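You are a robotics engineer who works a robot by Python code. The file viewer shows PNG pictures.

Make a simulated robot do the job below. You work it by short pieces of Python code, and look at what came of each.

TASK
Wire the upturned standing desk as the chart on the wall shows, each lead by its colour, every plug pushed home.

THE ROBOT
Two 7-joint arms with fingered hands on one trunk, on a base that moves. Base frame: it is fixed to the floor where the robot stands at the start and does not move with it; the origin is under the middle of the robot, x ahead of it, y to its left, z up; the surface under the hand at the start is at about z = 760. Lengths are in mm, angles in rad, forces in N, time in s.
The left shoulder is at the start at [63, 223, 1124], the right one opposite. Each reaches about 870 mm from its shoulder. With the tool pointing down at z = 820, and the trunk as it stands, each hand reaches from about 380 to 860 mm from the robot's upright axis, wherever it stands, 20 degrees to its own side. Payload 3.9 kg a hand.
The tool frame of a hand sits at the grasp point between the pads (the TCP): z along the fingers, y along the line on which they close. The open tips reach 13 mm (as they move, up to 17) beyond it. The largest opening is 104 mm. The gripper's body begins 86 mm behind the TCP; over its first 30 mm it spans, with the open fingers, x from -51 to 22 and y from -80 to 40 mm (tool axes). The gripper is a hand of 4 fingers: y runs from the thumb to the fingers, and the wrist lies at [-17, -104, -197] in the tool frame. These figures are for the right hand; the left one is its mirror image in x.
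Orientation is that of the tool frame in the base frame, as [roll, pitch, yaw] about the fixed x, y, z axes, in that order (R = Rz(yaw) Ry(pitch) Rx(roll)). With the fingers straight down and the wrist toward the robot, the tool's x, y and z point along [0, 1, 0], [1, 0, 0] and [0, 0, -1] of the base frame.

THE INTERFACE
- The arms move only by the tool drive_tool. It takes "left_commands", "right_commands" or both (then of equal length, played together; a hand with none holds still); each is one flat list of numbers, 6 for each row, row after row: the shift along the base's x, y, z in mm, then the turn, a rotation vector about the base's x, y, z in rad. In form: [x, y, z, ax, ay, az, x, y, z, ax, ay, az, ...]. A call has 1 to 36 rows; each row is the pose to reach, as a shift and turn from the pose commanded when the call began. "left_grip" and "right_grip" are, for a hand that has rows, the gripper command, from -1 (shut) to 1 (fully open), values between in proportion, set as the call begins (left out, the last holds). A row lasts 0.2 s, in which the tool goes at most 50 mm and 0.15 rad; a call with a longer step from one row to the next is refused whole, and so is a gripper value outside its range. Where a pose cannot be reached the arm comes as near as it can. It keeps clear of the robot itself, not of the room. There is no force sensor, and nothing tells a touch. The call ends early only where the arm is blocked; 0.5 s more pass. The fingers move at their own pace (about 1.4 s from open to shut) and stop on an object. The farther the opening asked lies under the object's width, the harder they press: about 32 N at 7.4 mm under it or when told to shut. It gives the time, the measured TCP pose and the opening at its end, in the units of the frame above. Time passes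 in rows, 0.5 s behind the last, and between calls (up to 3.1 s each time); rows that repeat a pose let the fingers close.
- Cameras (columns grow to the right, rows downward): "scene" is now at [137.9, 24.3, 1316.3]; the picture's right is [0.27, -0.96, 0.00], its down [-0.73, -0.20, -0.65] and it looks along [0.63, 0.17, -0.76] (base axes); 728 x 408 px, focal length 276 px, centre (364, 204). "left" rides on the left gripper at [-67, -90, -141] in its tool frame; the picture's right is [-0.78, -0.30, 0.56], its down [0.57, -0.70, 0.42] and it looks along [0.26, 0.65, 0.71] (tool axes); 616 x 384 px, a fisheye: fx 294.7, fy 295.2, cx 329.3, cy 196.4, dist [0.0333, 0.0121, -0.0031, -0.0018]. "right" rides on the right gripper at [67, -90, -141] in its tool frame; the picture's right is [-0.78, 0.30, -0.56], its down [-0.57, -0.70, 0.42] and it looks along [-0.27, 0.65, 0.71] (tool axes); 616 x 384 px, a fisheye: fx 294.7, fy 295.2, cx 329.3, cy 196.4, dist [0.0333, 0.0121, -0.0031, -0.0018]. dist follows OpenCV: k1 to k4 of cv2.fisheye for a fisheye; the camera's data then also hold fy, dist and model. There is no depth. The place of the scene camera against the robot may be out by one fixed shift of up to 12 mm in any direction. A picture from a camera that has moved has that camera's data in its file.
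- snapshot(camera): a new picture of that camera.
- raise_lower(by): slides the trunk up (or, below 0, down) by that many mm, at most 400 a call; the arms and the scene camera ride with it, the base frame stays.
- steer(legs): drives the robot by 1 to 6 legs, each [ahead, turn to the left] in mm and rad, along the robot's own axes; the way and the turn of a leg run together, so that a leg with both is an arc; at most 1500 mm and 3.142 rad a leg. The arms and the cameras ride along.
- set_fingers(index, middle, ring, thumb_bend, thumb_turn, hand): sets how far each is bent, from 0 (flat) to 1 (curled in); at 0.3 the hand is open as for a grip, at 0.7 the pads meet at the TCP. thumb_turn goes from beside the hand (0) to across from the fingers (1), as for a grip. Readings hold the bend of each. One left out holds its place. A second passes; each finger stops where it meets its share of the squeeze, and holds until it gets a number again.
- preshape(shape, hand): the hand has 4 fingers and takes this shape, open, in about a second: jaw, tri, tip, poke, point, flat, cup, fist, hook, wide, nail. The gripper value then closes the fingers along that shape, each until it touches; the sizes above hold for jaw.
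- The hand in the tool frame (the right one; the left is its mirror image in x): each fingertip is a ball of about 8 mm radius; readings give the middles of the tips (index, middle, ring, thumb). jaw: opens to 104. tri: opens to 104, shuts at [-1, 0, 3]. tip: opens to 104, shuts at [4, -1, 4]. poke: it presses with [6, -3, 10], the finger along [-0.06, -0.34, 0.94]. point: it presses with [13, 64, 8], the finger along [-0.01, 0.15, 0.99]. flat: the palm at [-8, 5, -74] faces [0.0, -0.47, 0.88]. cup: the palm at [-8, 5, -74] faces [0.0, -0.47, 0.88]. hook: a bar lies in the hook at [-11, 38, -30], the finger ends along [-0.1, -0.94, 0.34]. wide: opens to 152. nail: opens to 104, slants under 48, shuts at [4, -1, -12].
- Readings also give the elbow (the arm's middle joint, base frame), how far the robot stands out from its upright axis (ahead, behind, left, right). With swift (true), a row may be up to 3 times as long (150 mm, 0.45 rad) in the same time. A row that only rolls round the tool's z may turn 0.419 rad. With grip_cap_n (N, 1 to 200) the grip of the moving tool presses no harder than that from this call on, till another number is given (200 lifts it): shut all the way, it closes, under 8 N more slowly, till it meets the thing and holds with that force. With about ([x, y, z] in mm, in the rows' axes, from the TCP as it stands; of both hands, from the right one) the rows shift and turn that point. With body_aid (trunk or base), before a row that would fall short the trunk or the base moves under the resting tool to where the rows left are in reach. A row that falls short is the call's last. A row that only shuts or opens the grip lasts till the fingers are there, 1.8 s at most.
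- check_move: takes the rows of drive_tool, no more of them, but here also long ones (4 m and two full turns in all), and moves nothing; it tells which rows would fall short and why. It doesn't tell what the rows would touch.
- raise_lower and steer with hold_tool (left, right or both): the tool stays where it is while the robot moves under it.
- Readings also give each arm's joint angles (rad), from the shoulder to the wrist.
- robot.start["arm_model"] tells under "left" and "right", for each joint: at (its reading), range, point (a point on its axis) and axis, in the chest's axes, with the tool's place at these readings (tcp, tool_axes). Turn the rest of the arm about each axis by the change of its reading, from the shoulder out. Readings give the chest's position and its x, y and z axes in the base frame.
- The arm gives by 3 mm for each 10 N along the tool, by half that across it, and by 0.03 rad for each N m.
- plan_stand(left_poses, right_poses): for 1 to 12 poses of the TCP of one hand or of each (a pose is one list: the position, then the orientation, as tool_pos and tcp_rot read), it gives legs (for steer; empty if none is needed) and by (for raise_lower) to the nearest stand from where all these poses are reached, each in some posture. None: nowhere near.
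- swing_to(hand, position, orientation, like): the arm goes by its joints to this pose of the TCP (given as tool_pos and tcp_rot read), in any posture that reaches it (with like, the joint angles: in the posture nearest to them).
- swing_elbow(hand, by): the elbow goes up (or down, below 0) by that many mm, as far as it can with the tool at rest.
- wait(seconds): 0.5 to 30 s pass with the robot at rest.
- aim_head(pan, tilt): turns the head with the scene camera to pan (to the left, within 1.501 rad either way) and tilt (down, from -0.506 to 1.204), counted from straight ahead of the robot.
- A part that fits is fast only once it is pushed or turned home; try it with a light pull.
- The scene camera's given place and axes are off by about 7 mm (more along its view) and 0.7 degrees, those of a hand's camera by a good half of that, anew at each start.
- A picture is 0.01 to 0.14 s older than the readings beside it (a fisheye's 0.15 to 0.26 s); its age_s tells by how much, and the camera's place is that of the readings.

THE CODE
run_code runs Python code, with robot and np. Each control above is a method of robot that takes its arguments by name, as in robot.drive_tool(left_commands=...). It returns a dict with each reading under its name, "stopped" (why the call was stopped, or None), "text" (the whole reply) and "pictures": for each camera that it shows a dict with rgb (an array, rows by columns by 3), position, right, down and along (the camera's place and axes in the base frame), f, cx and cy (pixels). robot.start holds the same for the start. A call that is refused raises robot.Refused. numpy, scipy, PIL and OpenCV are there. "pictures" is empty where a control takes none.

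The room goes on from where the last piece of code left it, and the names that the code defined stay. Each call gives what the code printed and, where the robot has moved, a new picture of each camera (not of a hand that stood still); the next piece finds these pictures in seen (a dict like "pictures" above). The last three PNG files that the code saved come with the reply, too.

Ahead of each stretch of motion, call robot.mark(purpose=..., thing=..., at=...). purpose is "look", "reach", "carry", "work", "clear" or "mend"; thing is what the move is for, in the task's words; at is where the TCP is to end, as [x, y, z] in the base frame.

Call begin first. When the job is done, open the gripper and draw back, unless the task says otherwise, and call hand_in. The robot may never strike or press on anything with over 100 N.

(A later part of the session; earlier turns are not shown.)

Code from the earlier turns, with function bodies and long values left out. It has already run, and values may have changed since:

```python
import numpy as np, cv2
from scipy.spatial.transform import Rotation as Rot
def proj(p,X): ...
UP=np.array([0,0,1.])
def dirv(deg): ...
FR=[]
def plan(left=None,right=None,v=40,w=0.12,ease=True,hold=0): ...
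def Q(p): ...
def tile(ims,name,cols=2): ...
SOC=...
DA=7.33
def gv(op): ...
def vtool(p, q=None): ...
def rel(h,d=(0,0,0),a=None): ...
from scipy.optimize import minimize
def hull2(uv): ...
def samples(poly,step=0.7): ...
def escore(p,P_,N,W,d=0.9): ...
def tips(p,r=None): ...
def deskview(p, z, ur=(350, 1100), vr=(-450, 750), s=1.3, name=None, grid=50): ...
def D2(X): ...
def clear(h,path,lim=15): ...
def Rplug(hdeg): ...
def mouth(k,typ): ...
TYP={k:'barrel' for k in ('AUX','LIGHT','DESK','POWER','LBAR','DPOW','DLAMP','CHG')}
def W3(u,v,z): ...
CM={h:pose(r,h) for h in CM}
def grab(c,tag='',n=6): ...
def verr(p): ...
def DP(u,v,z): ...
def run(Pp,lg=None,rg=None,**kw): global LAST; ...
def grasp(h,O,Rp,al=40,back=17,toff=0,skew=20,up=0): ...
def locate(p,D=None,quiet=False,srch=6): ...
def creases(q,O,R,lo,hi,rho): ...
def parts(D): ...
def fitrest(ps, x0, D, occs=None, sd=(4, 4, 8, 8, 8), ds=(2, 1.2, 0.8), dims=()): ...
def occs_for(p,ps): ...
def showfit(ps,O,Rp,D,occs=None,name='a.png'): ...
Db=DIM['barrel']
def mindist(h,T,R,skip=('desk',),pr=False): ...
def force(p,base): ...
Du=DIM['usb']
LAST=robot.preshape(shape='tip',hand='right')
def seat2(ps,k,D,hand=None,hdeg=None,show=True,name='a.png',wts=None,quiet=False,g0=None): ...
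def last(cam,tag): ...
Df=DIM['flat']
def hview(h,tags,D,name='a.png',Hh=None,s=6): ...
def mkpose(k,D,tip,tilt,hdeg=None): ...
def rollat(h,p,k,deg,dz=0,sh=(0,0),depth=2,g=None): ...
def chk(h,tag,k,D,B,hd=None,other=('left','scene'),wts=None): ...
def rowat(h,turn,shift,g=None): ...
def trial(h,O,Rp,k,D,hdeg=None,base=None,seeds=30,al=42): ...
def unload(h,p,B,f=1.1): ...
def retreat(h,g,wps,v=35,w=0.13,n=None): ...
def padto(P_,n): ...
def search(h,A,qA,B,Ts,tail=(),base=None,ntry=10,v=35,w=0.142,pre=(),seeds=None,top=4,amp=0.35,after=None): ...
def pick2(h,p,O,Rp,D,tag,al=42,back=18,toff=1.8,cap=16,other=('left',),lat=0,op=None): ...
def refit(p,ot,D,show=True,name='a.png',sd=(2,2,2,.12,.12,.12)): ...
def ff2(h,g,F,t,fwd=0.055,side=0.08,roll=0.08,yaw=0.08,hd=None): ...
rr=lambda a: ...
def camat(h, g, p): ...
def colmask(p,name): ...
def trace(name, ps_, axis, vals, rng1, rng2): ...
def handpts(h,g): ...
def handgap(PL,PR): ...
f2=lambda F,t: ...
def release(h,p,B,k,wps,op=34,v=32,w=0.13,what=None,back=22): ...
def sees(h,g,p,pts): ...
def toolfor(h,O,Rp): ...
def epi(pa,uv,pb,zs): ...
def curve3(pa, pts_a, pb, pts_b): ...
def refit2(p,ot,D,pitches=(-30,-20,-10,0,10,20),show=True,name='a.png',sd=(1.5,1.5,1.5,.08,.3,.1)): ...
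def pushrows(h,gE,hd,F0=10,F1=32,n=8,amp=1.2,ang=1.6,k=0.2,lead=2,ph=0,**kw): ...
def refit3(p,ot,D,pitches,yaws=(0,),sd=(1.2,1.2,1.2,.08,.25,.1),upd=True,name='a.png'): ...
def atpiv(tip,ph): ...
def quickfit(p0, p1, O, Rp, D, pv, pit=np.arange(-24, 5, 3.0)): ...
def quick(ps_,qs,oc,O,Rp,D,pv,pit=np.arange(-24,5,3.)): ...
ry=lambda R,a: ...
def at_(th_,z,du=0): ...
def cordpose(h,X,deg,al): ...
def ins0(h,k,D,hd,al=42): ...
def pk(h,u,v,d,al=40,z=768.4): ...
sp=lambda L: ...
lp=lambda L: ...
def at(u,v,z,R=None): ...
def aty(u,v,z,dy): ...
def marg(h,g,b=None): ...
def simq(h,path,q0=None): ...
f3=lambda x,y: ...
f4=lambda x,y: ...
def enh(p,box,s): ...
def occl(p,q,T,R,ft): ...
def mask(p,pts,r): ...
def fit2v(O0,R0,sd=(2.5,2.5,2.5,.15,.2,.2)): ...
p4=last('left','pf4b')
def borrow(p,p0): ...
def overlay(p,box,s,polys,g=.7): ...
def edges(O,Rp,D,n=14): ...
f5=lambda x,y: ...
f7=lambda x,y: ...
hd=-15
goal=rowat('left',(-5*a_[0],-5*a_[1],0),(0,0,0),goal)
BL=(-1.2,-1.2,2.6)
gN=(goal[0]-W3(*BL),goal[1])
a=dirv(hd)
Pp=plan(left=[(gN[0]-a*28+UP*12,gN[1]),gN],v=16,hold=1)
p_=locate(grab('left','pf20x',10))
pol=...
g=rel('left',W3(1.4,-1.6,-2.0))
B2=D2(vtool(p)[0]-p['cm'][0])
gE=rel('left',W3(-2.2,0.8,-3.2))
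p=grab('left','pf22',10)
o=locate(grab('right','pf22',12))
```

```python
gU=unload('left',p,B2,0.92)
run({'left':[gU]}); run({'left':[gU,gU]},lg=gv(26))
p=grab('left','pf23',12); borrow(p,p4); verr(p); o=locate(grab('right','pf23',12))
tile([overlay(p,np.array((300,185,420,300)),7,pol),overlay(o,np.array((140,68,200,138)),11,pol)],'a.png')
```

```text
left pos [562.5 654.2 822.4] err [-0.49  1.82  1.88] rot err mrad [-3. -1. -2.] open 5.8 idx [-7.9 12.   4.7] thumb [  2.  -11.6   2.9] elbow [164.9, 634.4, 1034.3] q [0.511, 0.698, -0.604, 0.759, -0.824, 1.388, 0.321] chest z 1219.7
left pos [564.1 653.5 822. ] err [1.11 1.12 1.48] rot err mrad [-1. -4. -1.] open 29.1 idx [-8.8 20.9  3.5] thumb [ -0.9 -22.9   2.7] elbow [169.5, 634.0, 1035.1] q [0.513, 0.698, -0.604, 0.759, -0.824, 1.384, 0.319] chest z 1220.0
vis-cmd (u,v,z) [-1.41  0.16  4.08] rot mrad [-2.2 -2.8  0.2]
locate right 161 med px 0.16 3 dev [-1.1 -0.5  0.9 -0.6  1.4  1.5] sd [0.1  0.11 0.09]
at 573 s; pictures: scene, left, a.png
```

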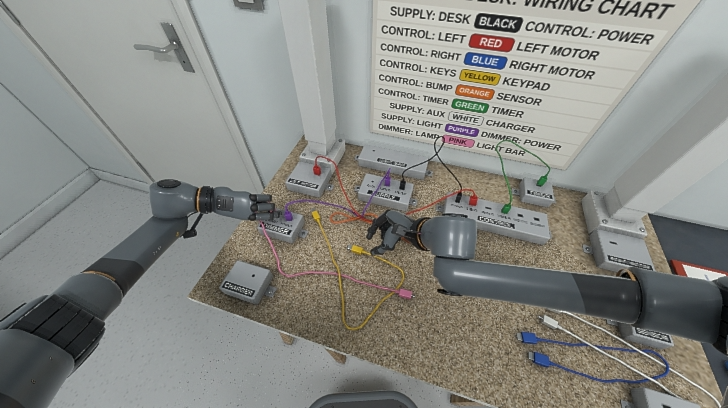

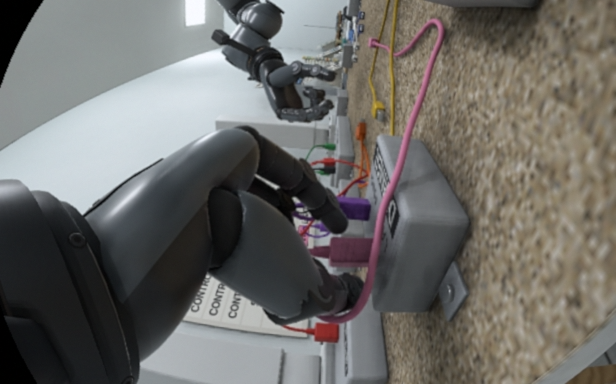

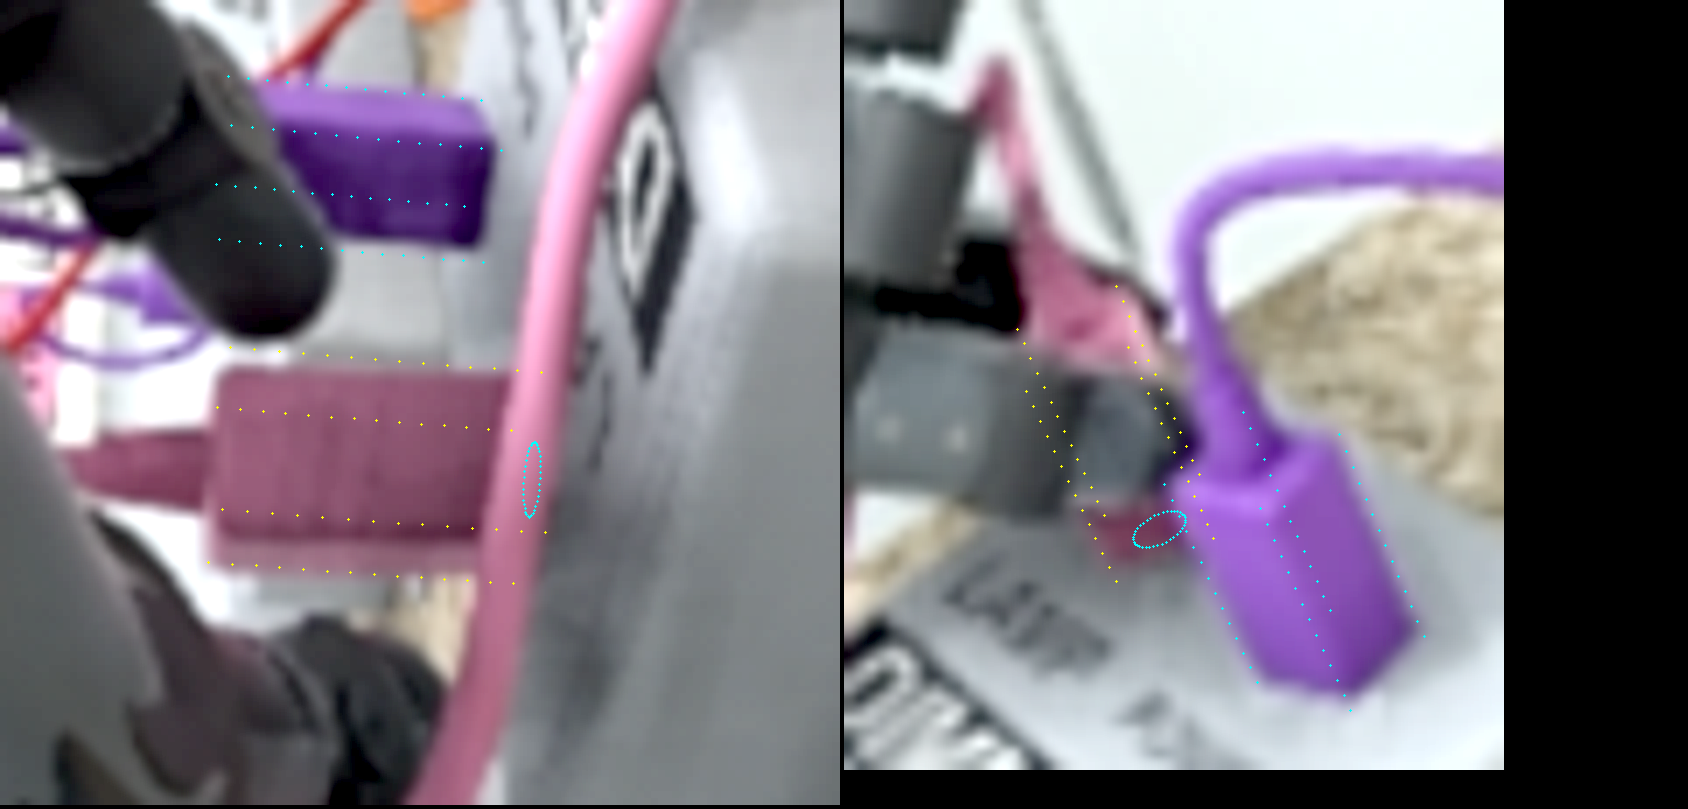

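```python
print({k:TYP[k] for k in TYP})
DD={'barrel':Db,'usb':Du,'flat':Df}
o1=last('right','pf1'); p1=last('left','pf1'); p2=last('left','pf2')
for k,D,h_ in (('DPOW',Db,22),('LIGHT',Db,16),('LMOT',Df,DA)):
    seat2([p1,p2],k,D,None,h_,wts=[1,1],name=k+'.png')
print([ (x['tag'],x['cam']) for x in FR if 'fn' in x][-90:-50])
```

```text
{'AUX': 'barrel', 'LIGHT': 'barrel', 'DESK': 'barrel', 'POWER': 'barrel', 'LBAR': 'barrel', 'DPOW': 'barrel', 'DLAMP': 'barrel', 'CHG': 'barrel', 'LEFT': 'flat', 'RIGHT': 'flat', 'LMOT': 'flat', 'RMOT': 'flat', 'CTIMER': 'usb', 'KEYS': 'usb', 'BUMP': 'usb', 'TIMER': 'usb', 'SENS': 'usb', 'KEYPAD': 'usb'}
DPOW pf1 GAP 0.68 offset [ 0.02 -0.  ] lean [-3.45  1.27  3.04] score 41
LIGHT pf1 GAP 0.14 offset [-0.02 -0.03] lean [ 0.67  2.48 -4.31] score 50
LMOT pf1 GAP 0.11 offset [ 0.   -0.01] lean [-1.67  2.57 -0.34] score 62
[('pf12', 'left'), ('pf12', 'right'), ('w1', 'left'), ('w1', 'left'), ('w1', 'right'), ('w1', 'scene'), ('pk1', 'right'), ('pk1', 'left'), ('pk2', 'right'), ('pk2', 'left'), ('pk2', 'scene'), ('pn1', 'right'), ('pn1', 'right'), ('pn1', 'scene'), ('pn2', 'right'), ('pn2', 'left'), ('pn3', 'right'), ('pn3', 'left'), ('pn3', 'scene'), ('y1', 'right'), ('y1', 'left'), ('y1', 'scene'), ('y2', 'right'), ('y3', 'right'), ('y4', 'right'), ('y4', 'left'), ('y5', 'right'), ('y5', 'left'), ('y5', 'scene'), ('pk3', 'right'), ('pk3', 'right'), ('pk4', 'right'), ('pk5', 'right'), ('pk7', 'right'), ('pk7', 'left'), ('pk8', 'right'), ('pk8', 'left'), ('pk9', 'right'), ('pk9', 'left'), ('pf1', 'left')]
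at 573 s; pictures: DPOW.png, LIGHT.png, LMOT.png
```

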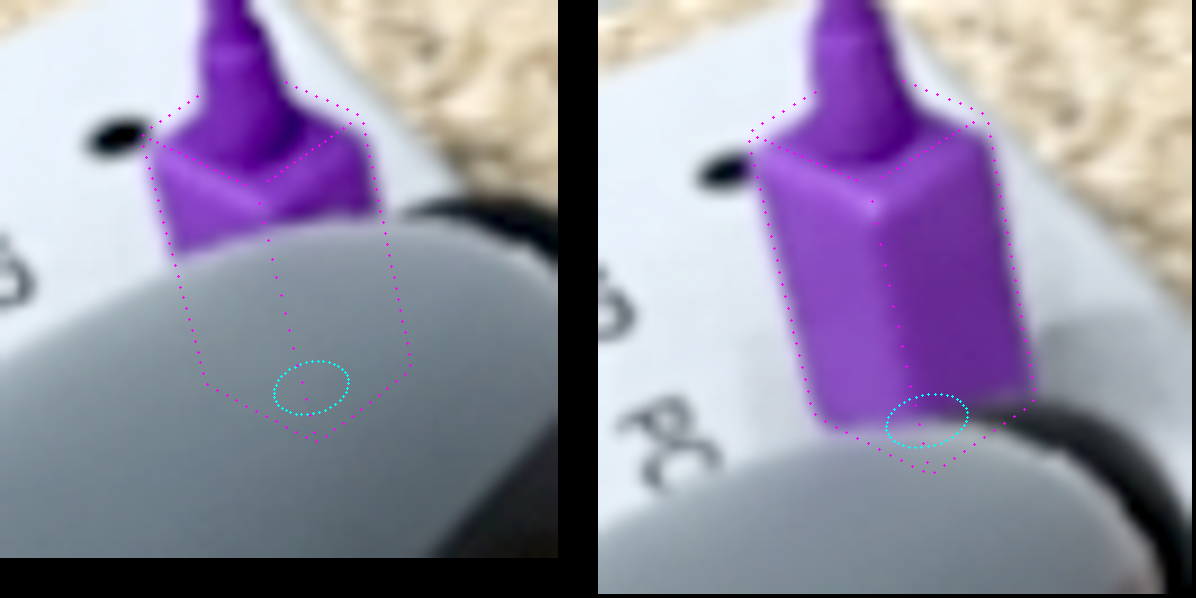

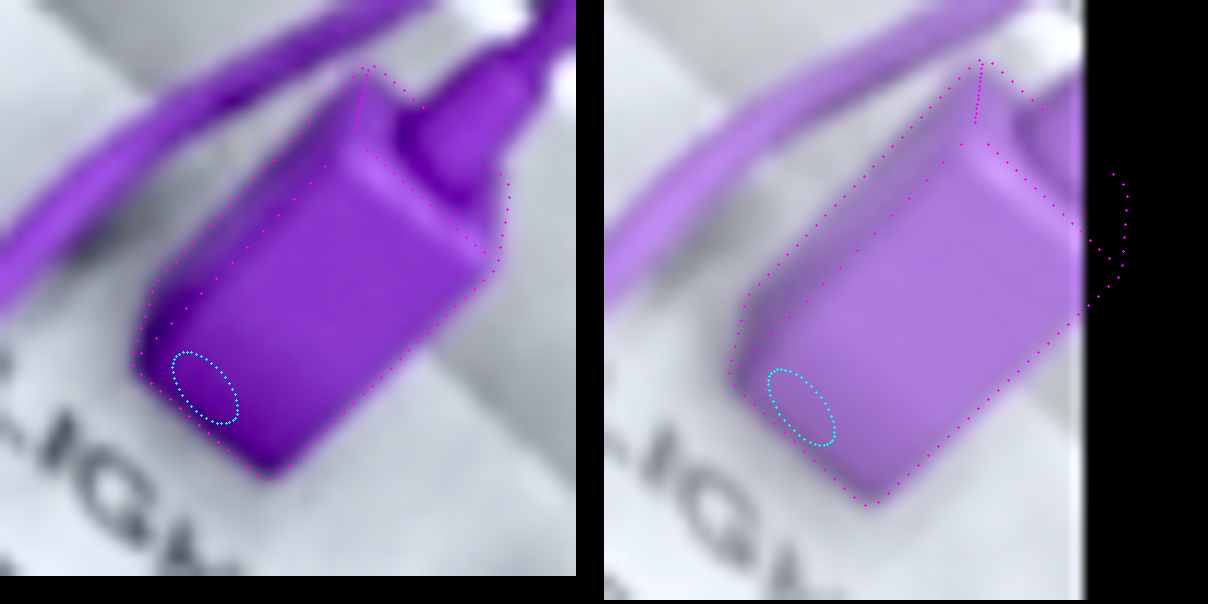

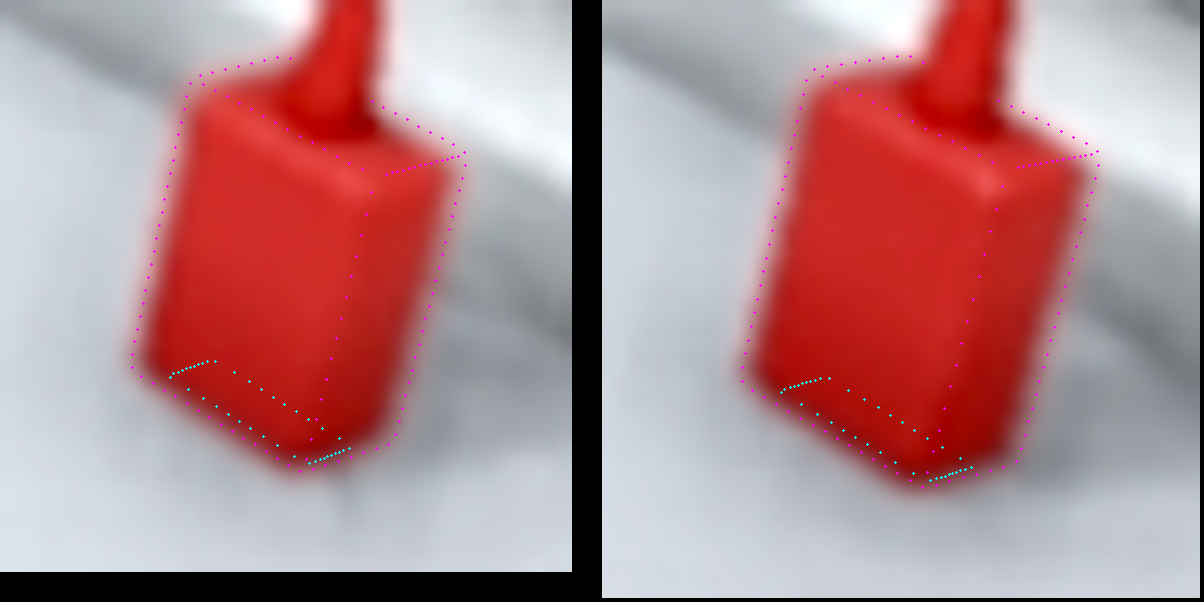

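```python
def fitz(p,k,D,hd,g0=0.8,free=True,occ=()):
    q=Q(p); body=parts(D)[0]; T,R=vtool(p); oc0=occl(p,q,T,R,p['r'][p['cam']+'_fingertips'])+list(occ) if p['cam']!='scene' else list(occ)
    vd=SOC[k]-q['position']; vd[2]=0; vd/=np.linalg.norm(vd); sdv=np.cross(UP,vd)
    def un(x):
        Rp=Rot.from_rotvec(vd*x[2]/20+sdv*x[3]/20+UP*x[4]/10).as_matrix()@Rplug(hd); return SOC[k]+UP*x[0]+sdv*x[1],Rp
    def pts(O,Rp):
        P_,N,w=samples(hull2(proj(q,O+body@Rp.T))); W=np.full(len(P_),w)
        for uv,n,w in creases(q,O,Rp,[-D['L'],-D['W']/2,-D['T']/2],[0,D['W']/2,D['T']/2],D['rho']): P_=np.r_[P_,uv];N=np.r_[N,n];W=np.r_[W,w*.5]
        oc=oc0+[(proj(q,O-Rp[:,0]*(D['L']+z_)),3.6/np.linalg.norm(O-q['position'])*q['f']) for z_ in (3,7,11)]
        C=np.array([c for c,_ in oc]); r_=np.array([x for _,x in oc]); return P_,N,W*np.clip((np.linalg.norm(P_[:,None]-C[None],axis=2)-r_).min(1),0,1)
    def f(x,d): return -escore(p,*pts(*un(x)),d)+0.3*(x[3]/20/.02)**2+0.05*x[4]**2
    best=[]
    for g in (g0-1,g0+1):
        x=np.array([g,0,0,0,0.])
        for d in (1.5,.8): x=minimize(f,x,args=(d,),method='Nelder-Mead',options=dict(initial_simplex=np.r_[[x],x+np.eye(5)*.7],xatol=.01,fatol=.002,maxfev=700)).x
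        best.append((f(x,.8),x))
    x=min(best,key=lambda b:b[0])[1]; O,Rp=un(x); print(p['tag'],k,'gap %.2f side %.2f lean %.1f yaw %.1f'%(x[0],x[1],np.degrees(x[2]/20),hd+np.degrees(x[4]/10)))
    P_,N,W=pts(O,Rp); return P_[W>.05]
ims=[]
for tag,cord in (('pf13',[(366,200),(369,230),(373,260),(375,285)]),('pf19',[(405,250),(400,280),(394,304)]),('pf20',[(388,215),(386,250),(383,280)]),('pf23',[(380,215),(375,245),(372,270),(368,290)])):
    x=[f for f in FR if f['cam']=='left' and f['tag']==tag and 'fn' in f][-1]; x['xocc']=[]; mask(x,cord,5)
    P1=fitz(x,'DLAMP',Db,-15); P2=fitz(x,'DPOW',Db,22); c=np.r_[P1,P2].mean(0).round().astype(int); box=np.array([c[0]-42,c[1]-48,c[0]+42,c[1]+40])
    im=enh(x,tuple(box),7).copy()
    for u in np.r_[P1,P2]: u=(u+.5-box[:2])*7; cv2.circle(im,(int(u[0]),int(u[1])),1,(0,255,0),-1)
    ims.append(im)
tile(ims,'a.png')
```

```text
pf13 DLAMP gap 3.00 side -0.61 lean -4.1 yaw -12.0
pf13 DPOW gap 1.26 side -1.55 lean -0.6 yaw 24.1
pf19 DLAMP gap 1.46 side -0.00 lean -0.9 yaw -23.0
pf19 DPOW gap 0.21 side 0.18 lean 0.4 yaw 25.4
pf20 DLAMP gap 0.23 side -0.57 lean -3.0 yaw -13.1
pf20 DPOW gap 0.34 side -0.55 lean -0.6 yaw 25.2
pf23 DLAMP gap 0.79 side -0.21 lean -3.3 yaw -12.8
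pf23 DPOW gap 0.75 side -0.60 lean 0.2 yaw 25.2
at 573 s; pictures: a.png
```

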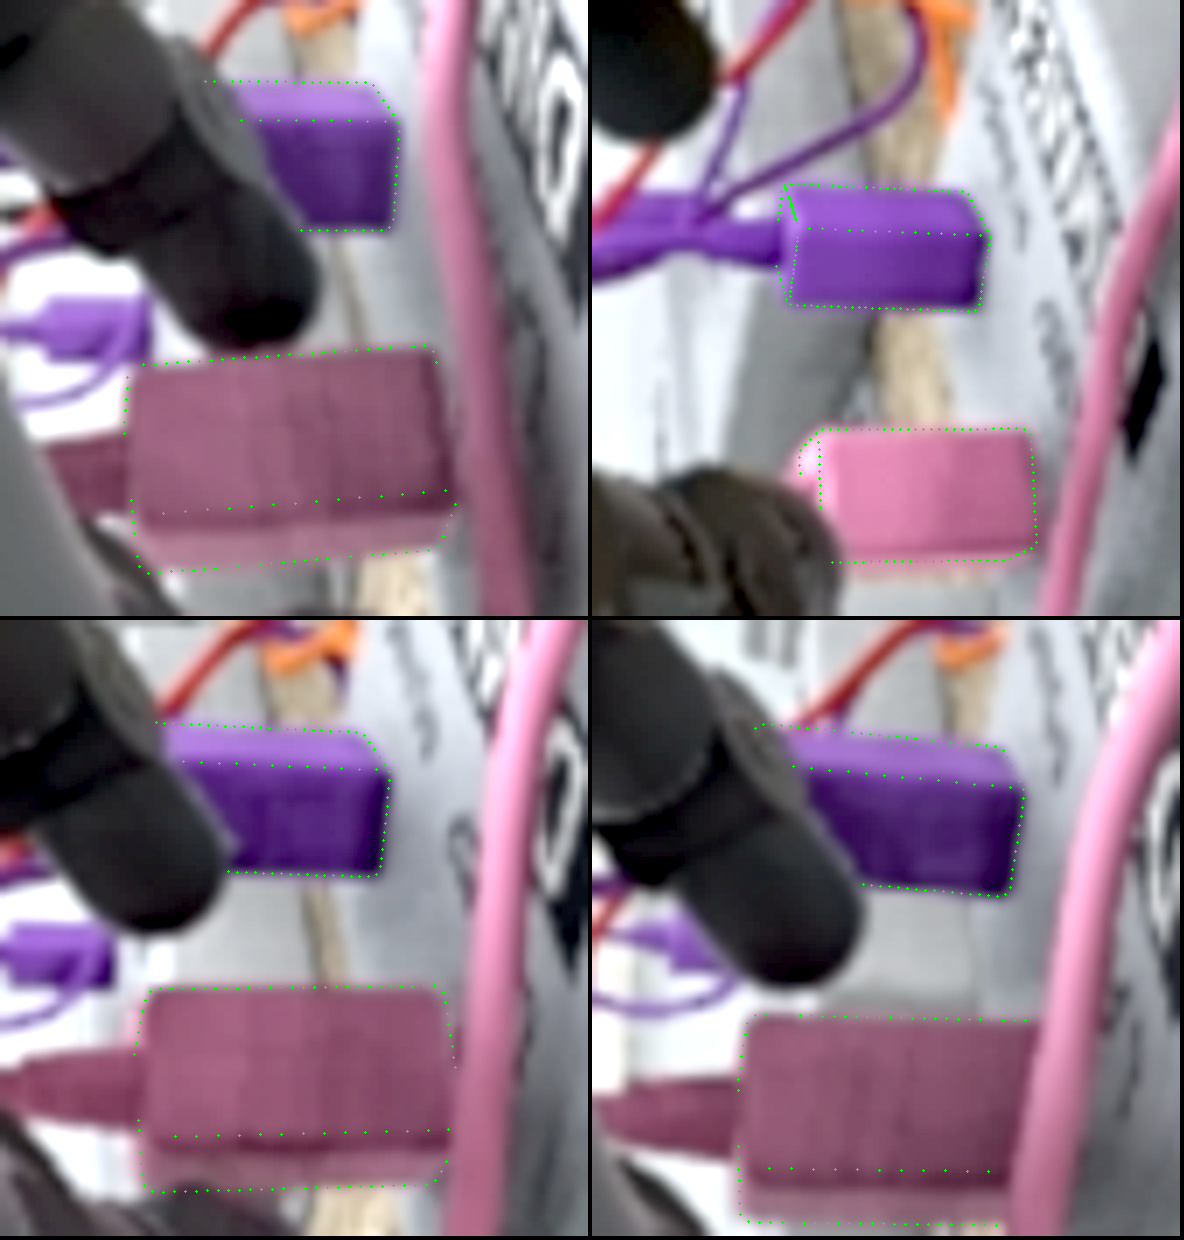

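```python
robot.mark(purpose='work',thing='light pull to check the pink plug in DIMMER LAMP',at=[float(x) for x in CM['left'][0]+UP*2])
g=rel('left',W3(-1.0,0.3,-0.5)); run({'left':[g,g]},lg=-1,grip_cap_n=12)
pa=grab('left','pf24',12); borrow(pa,p4); verr(pa); oa=locate(grab('right','pf24',12)); Ba=D2(vtool(pa)[0]-pa['cm'][0])
g=rel('left',(0,0,2.6)); run({'left':[g]})
pb=grab('left','pf25',12); borrow(pb,p4); verr(pb); ob=locate(grab('right','pf25',12)); force(pb,Ba)
tile([overlay(x,np.array((300,185,420,300)),6,pol) for x in (pa,pb)]+[overlay(x,np.array((140,68,200,138)),10,pol) for x in (oa,ob)],'a.png')
```

```text
left pos [562.4 654.  821.3] err [0.44 1.45 1.28] rot err mrad [-3. -5. -0.] open 17.0 idx [-8.2 14.1  3.5] thumb [  0.1 -16.5   2.5] elbow [166.5, 637.6, 1036.0] q [0.511, 0.698, -0.604, 0.759, -0.824, 1.384, 0.316] chest z 1220.0
vis-cmd (u,v,z) [-1.75  0.33  3.22] rot mrad [-0.8 -2.2  2.2]
locate right 158 med px 0.17 3 dev [-1.2 -0.5  0.9 -0.6  1.3  1.5] sd [0.1  0.11 0.1 ]
left pos [562.4 652.4 822.8] err [ 0.44 -0.15  0.18] rot err mrad [-2. -2. -0.] open 15.5 idx [-8.1 11.6  3.4] thumb [  0.1 -14.1   1.9] elbow [161.9, 634.1, 1034.0] q [0.508, 0.702, -0.604, 0.768, -0.826, 1.382, 0.323] chest z 1219.9
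vis-cmd (u,v,z) [-1.79  1.04  1.77] rot mrad [-0.9 -1.7  2.9]
locate right 160 med px 0.17 3 dev [-1.2 -0.7  0.9 -0.3  1.1  1.6] sd [0.1  0.11 0.09]
give [-0.04  0.71 -1.45] force on hand (u,v,z) [-2.  6. -8.]
at 574 s; pictures: scene, left, a.png
```

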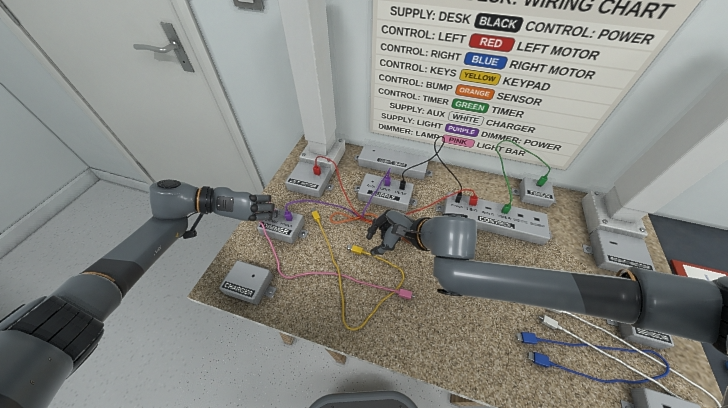

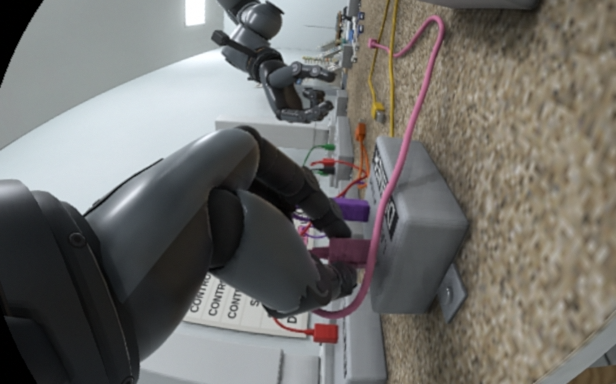

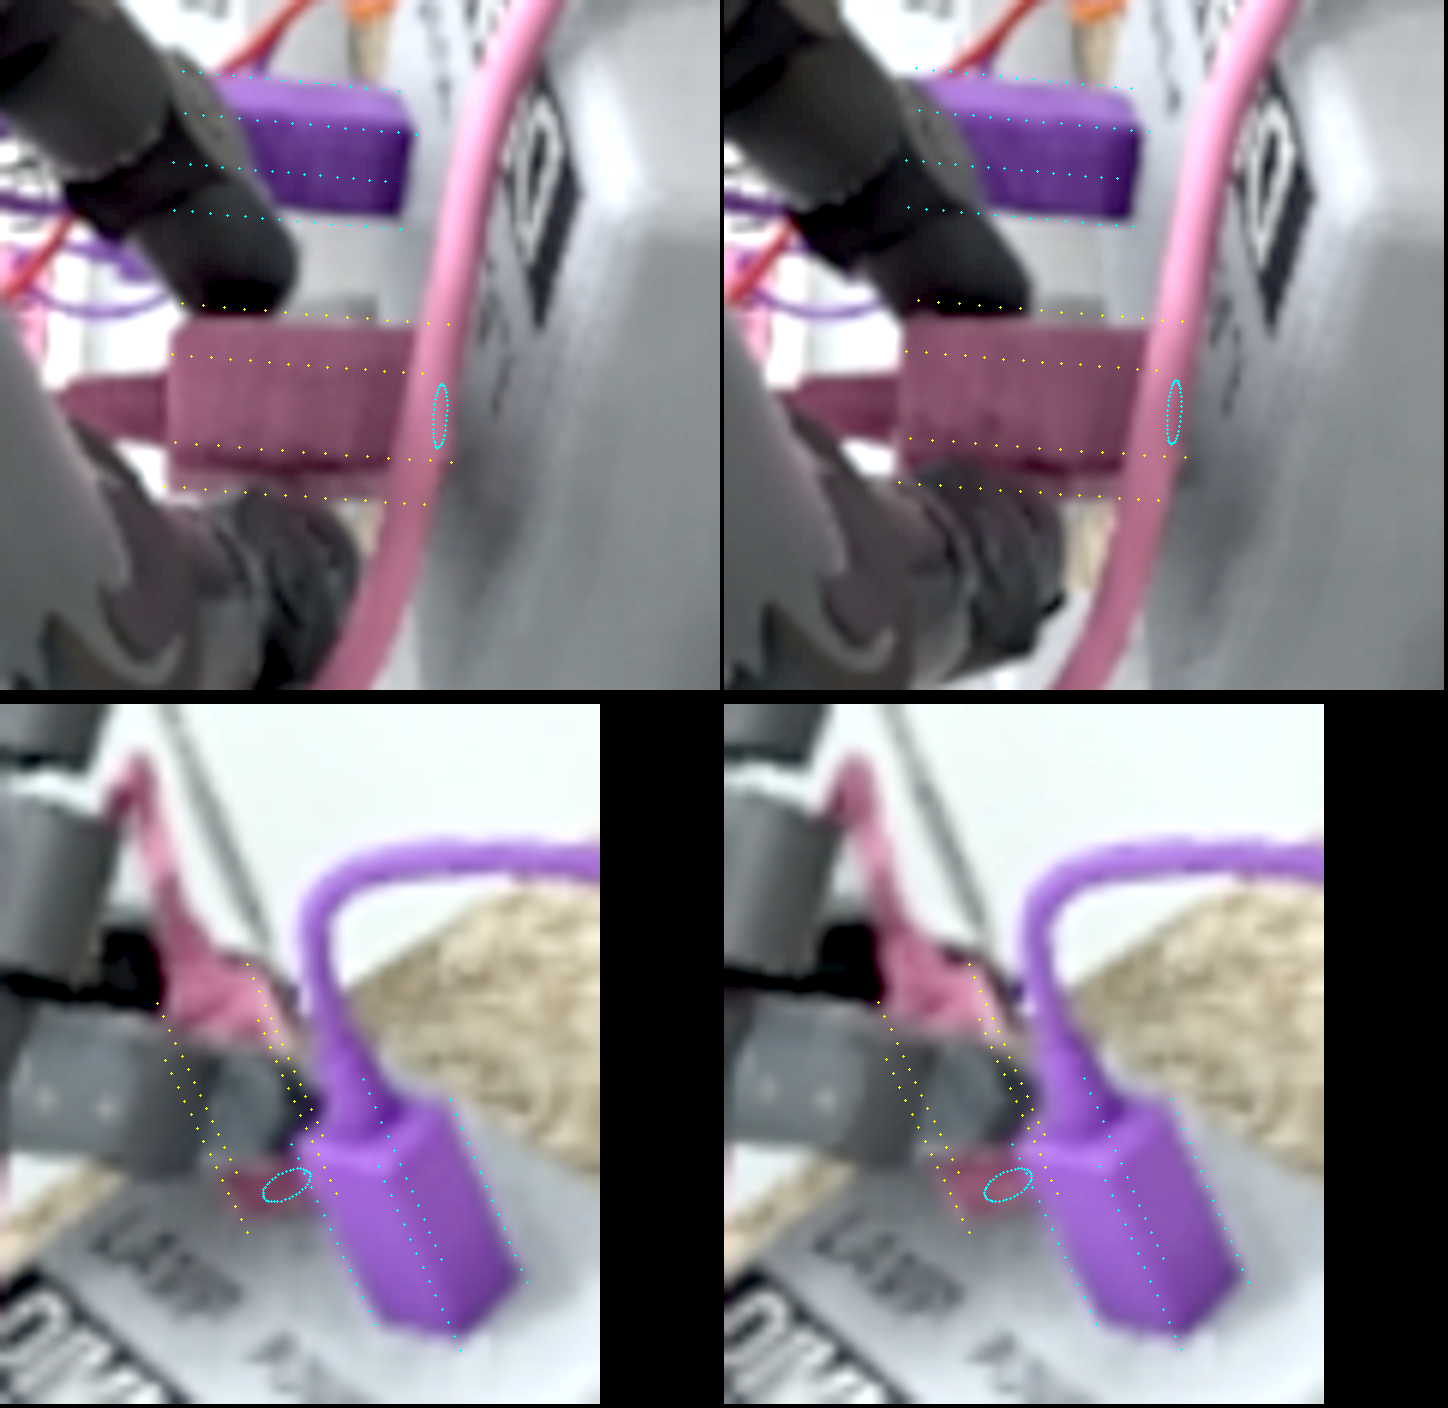

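```python
g=CM['left']; run({'left':[g]},lg=-1,grip_cap_n=15)
pa=grab('left','pf26',12); borrow(pa,p4); verr(pa); oa=locate(grab('right','pf26',12)); Ba=D2(vtool(pa)[0]-pa['cm'][0])
g=rel('left',(0,0,2.8)); run({'left':[g]})
pb=grab('left','pf27',12); borrow(pb,p4); verr(pb); ob=locate(grab('right','pf27',12)); force(pb,Ba)
tile([overlay(x,np.array((300,185,420,300)),6,pol) for x in (pa,pb)]+[overlay(x,np.array((140,68,200,138)),10,pol) for x in (oa,ob)],'a.png')
```

```text
left pos [562.4 652.7 822.9] err [0.44 0.15 0.28] rot err mrad [-2. -2. -0.] open 14.1 idx [-8.1 11.6  3.4] thumb [  0.1 -14.1   1.9] elbow [161.9, 634.1, 1034.0] q [0.51, 0.7, -0.604, 0.766, -0.824, 1.382, 0.321] chest z 1219.9
vis-cmd (u,v,z) [-1.74  1.33  1.93] rot mrad [-1.2 -2.7  2.9]
locate right 159 med px 0.16 3 dev [-1.1 -0.5  0.9 -0.5  1.4  1.5] sd [0.1  0.11 0.09]
left pos [562.7 652.6 822.3] err [ 0.74  0.05 -3.12] rot err mrad [-3. -0. -1.] open 13.7 idx [-8.1 11.6  3.4] thumb [  0.1 -14.1   1.9] elbow [164.7, 632.3, 1034.0] q [0.504, 0.705, -0.602, 0.777, -0.826, 1.379, 0.326] chest z 1219.3
vis-cmd (u,v,z) [-2.37 -1.05  0.01] rot mrad [-1.3 -1.6  1.9]
locate right 159 med px 0.16 3 dev [-0.  -0.8  0.7  1.2 -0.1  1. ] sd [0.1  0.11 0.09]
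give [-0.63 -2.38 -1.92] force on hand (u,v,z) [ -8. -14.  -9.]
at 575 s; pictures: scene, a.png
```

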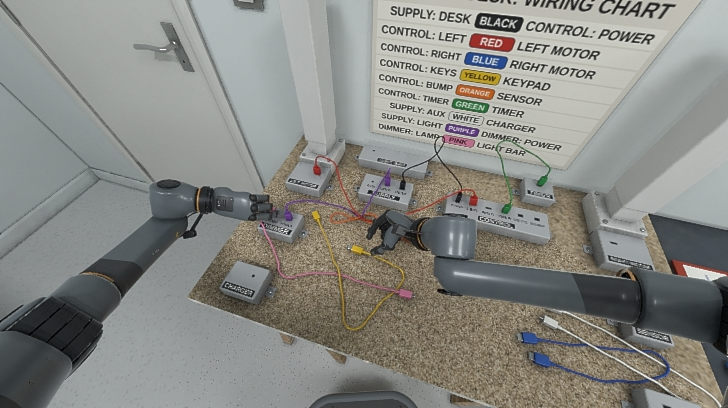

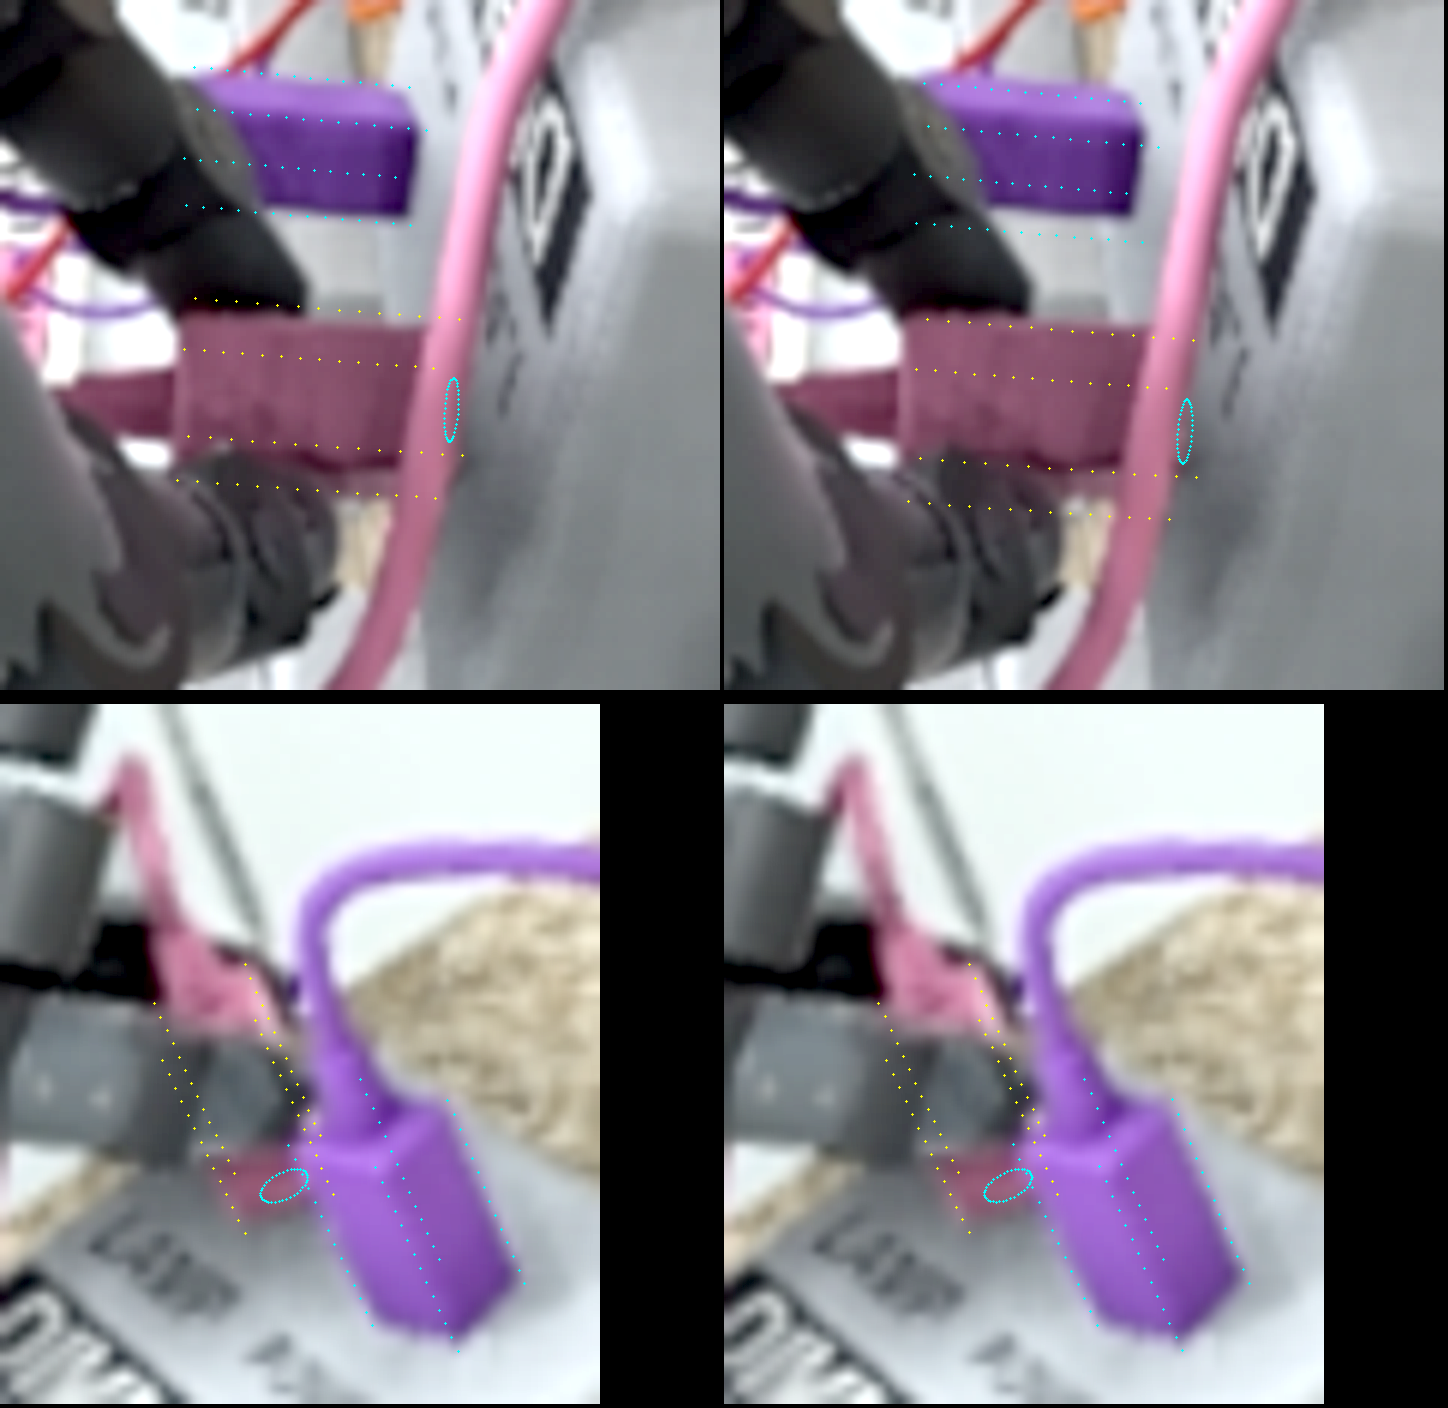

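```python
s=locate(grab('scene','pf27',12))
deskview(s,766,(380,1020),(-100,640),1.7,'d.png')
```

```text
locate scene 296 med px 0.06 0 dev [ 0.7 -1.8 -0.6  0.2 -0.7  1. ] sd [0.6  0.41 0.26]
at 575 s; pictures: d.png
```

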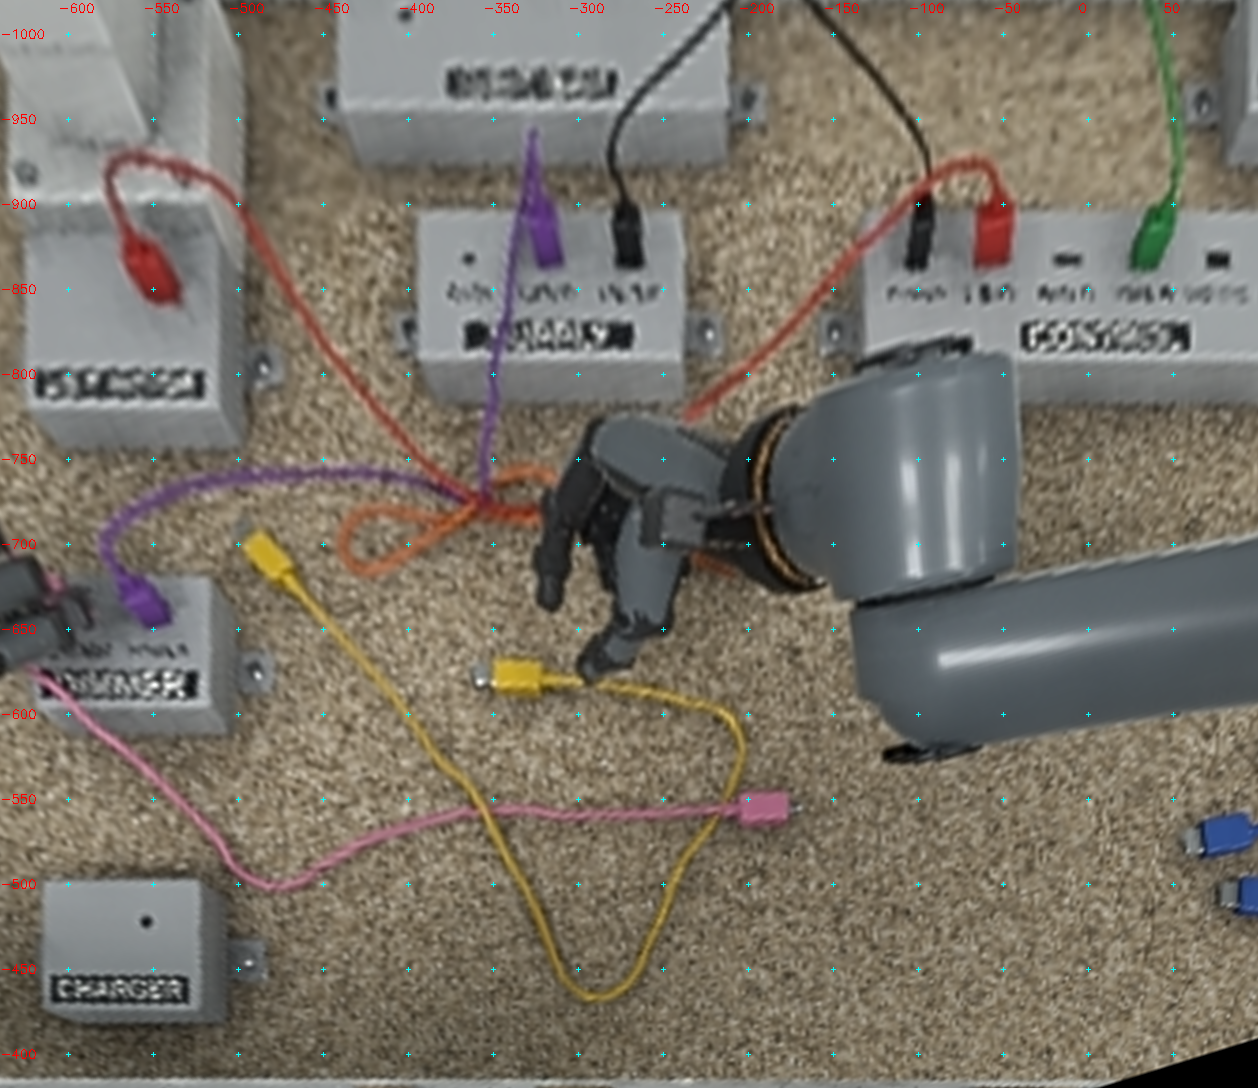

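```python
s=locate(grab('scene','ord',24))
tile([enh(s,(510,285,728,408),7)],'a.png',1)
deskview(s,765,(380,760),(-450,-20),3,'d.png')
print([(i,x['tag']) for i,x in enumerate(FR) if x['cam']=='right' and 'fn' in x and D2(x['position'])[1]<-100])
```

```text
locate scene 297 med px 0.06 0 dev [ 0.7 -1.8 -0.6  0.2 -0.7  1. ] sd [0.6  0.41 0.26]
[(8, 'a'), (10, 'b'), (14, 'e'), (17, 'f'), (19, 'g'), (21, 'h'), (23, 'i'), (25, 'j'), (28, 'k'), (30, 'l'), (40, 'n'), (49, 'n'), (52, 'o'), (56, 'p'), (58, 'q'), (60, 'q'), (63, 'q'), (65, 'r'), (67, 'r'), (72, 's'), (134, 'gr10'), (135, 'gr10'), (136, 'gr11'), (138, 'gr12'), (140, 'gr13'), (141, 'gr14'), (142, 'gr14'), (143, 'gr15'), (146, 'gr16'), (149, 'gr17'), (152, 'gr18'), (157, 's20')]
at 575 s; pictures: a.png, d.png
```

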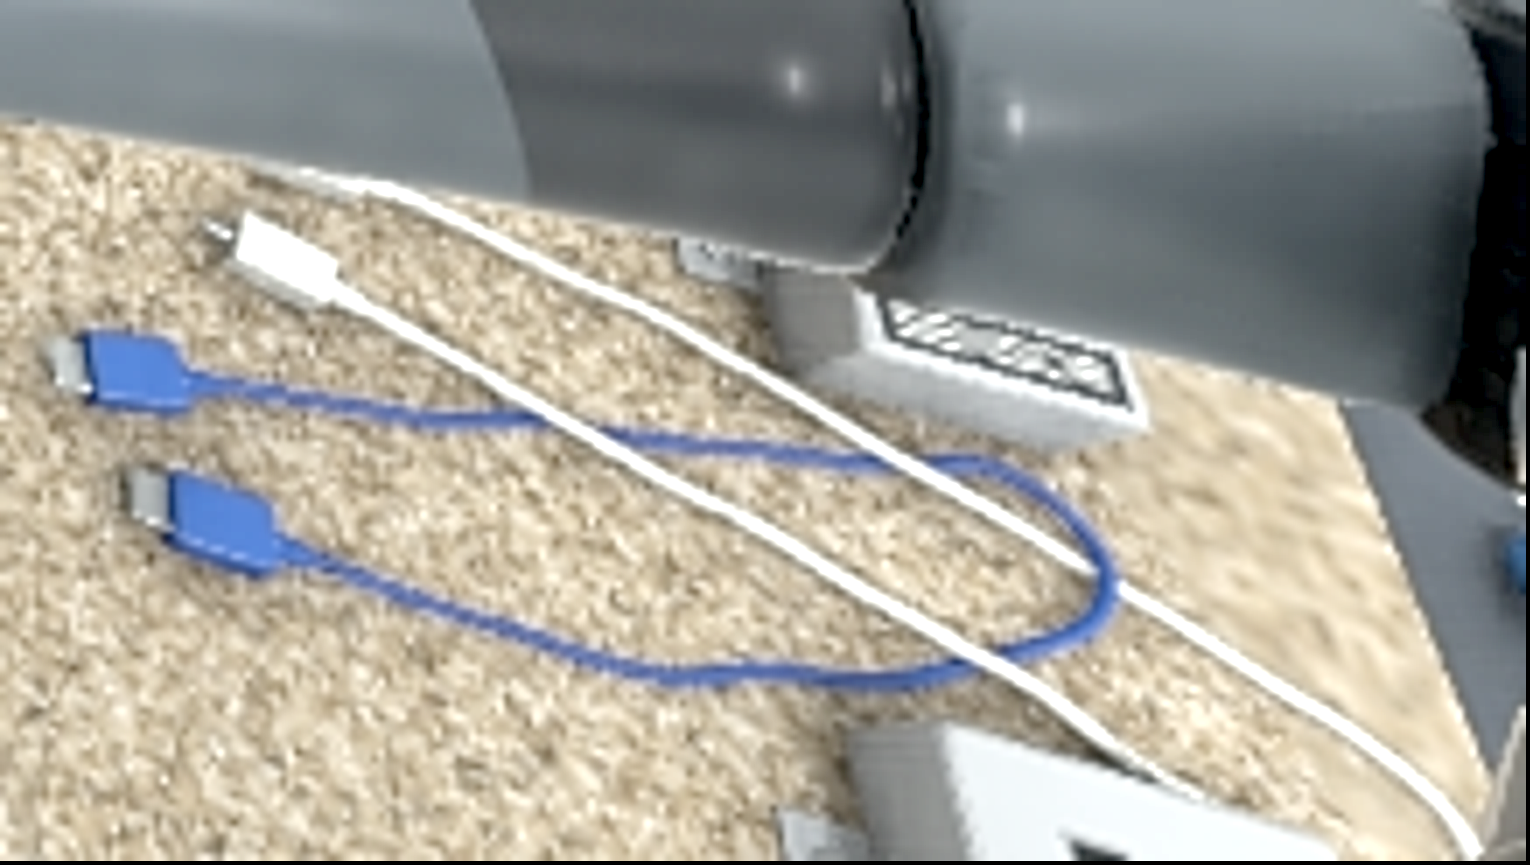

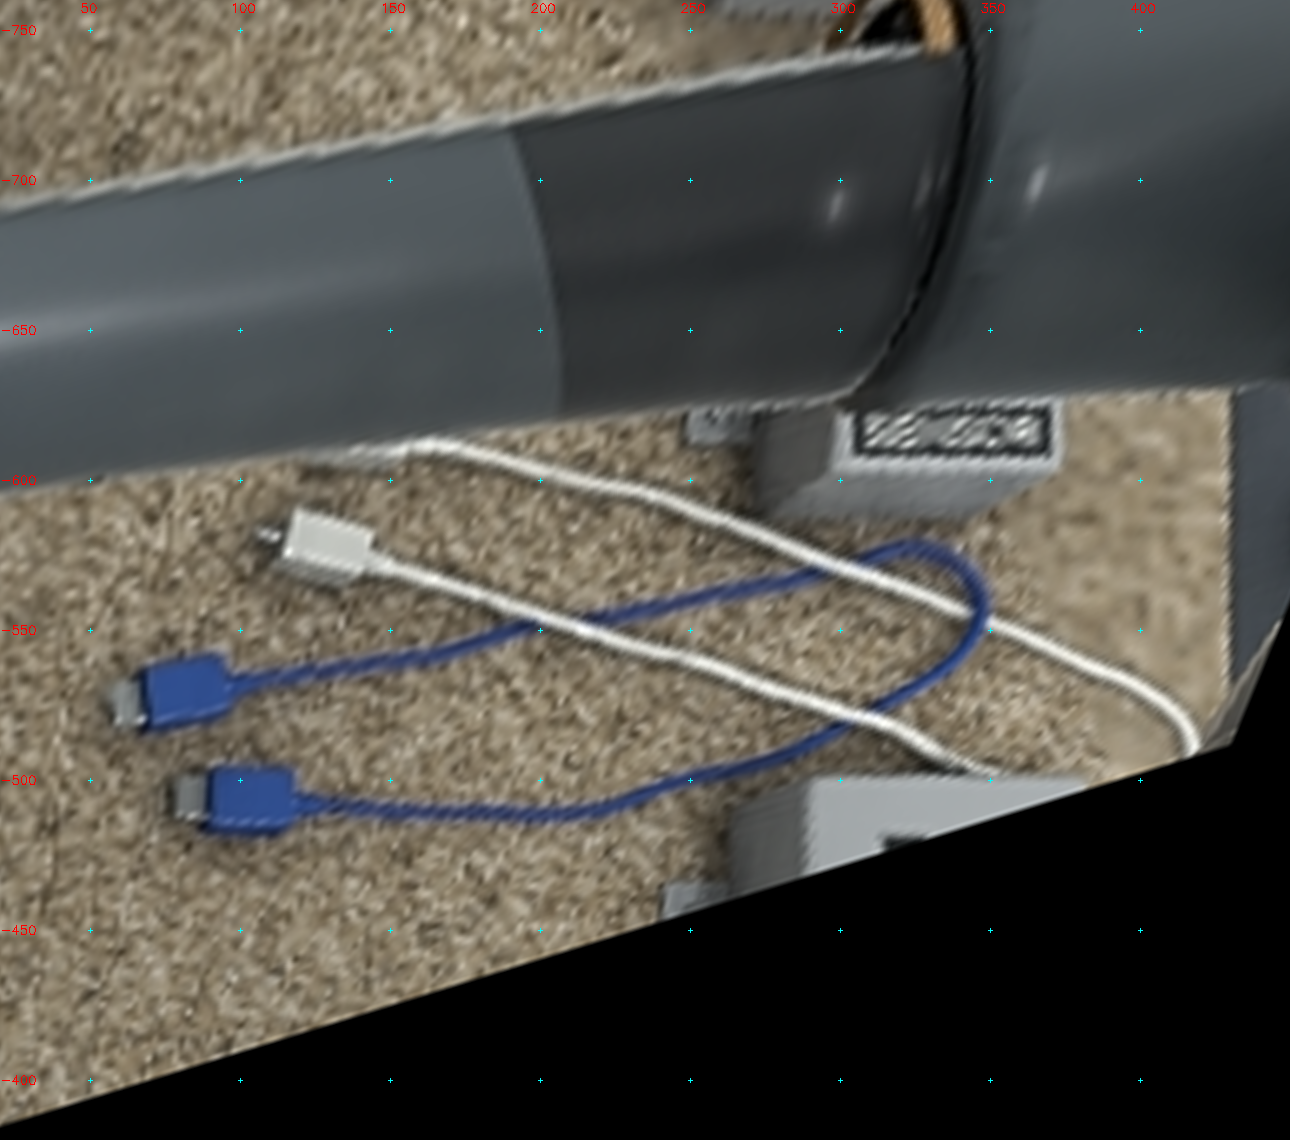

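```python
o=locate(grab('right','yr0',12)); O0=DP(622,353,768.4)
O,Rp=fitrest([o],[O0[0],O0[1],97,0,0],Du,occs_for(o,[o])); showfit([o],O,Rp,Du,occs_for(o,[o]))
gY=grasp('right',O,Rp,40,18,2.6,14); print(marg('right',gY),mindist('right',*gY)); print(LAST['right_joint angles'])
g=ins0('right','KEYS',Du,DA); print(marg('right',g),mindist('right',*g))
for k,D in (('RIGHT',Df),('BUMP',Du),('AUX',Db),('LBAR',Db)):
    for h in ('left','right'): print(k,h,mindist(h,*ins0(h,k,D,DA)))
```

```text
locate right 159 med px 0.16 3 dev [-0.  -0.8  0.7  1.2 -0.1  1. ] sd [0.1  0.11 0.09]
O [570.92 424.16 769.51] desk [620.37 347.85 769.51] dir 93.5 pitch(nose down) -1.0 roll -6.6
score 60.9 {}
(0.75, array([-0.03,  0.39, -0.92,  1.76, -0.62, -0.89,  2.16]), array([346., -53., 943.])) (6.3, 'ringPIP', 'desk')
[0.517, 1.061, -1.246, 2.098, 0.243, -0.628, 1.805]
(0.97, array([-0.18,  1.14, -0.38,  1.52, -0.16,  0.29,  0.23]), array([ 407., -213., 1088.])) (-2.0, 'idxDIP', 'plug CTIMER')
RIGHT left (-2.0, 'idxDIP', 'plug CTIMER')
RIGHT right (-1.9, 'idxDIP', 'plug LEFT')
BUMP left (24.6, 'thIP', 'CONTROL')
BUMP right (24.6, 'thIP', 'CONTROL')
AUX left (0.0, 'idxDIP', 'plug LIGHT')
AUX right (10.4, 'thIP', 'plug LIGHT')
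LBAR left (-24.3, 'wrist', 'colL')
LBAR right (17.2, 'cam', 'plug LIGHT')
at 575 s; pictures: a.png
```

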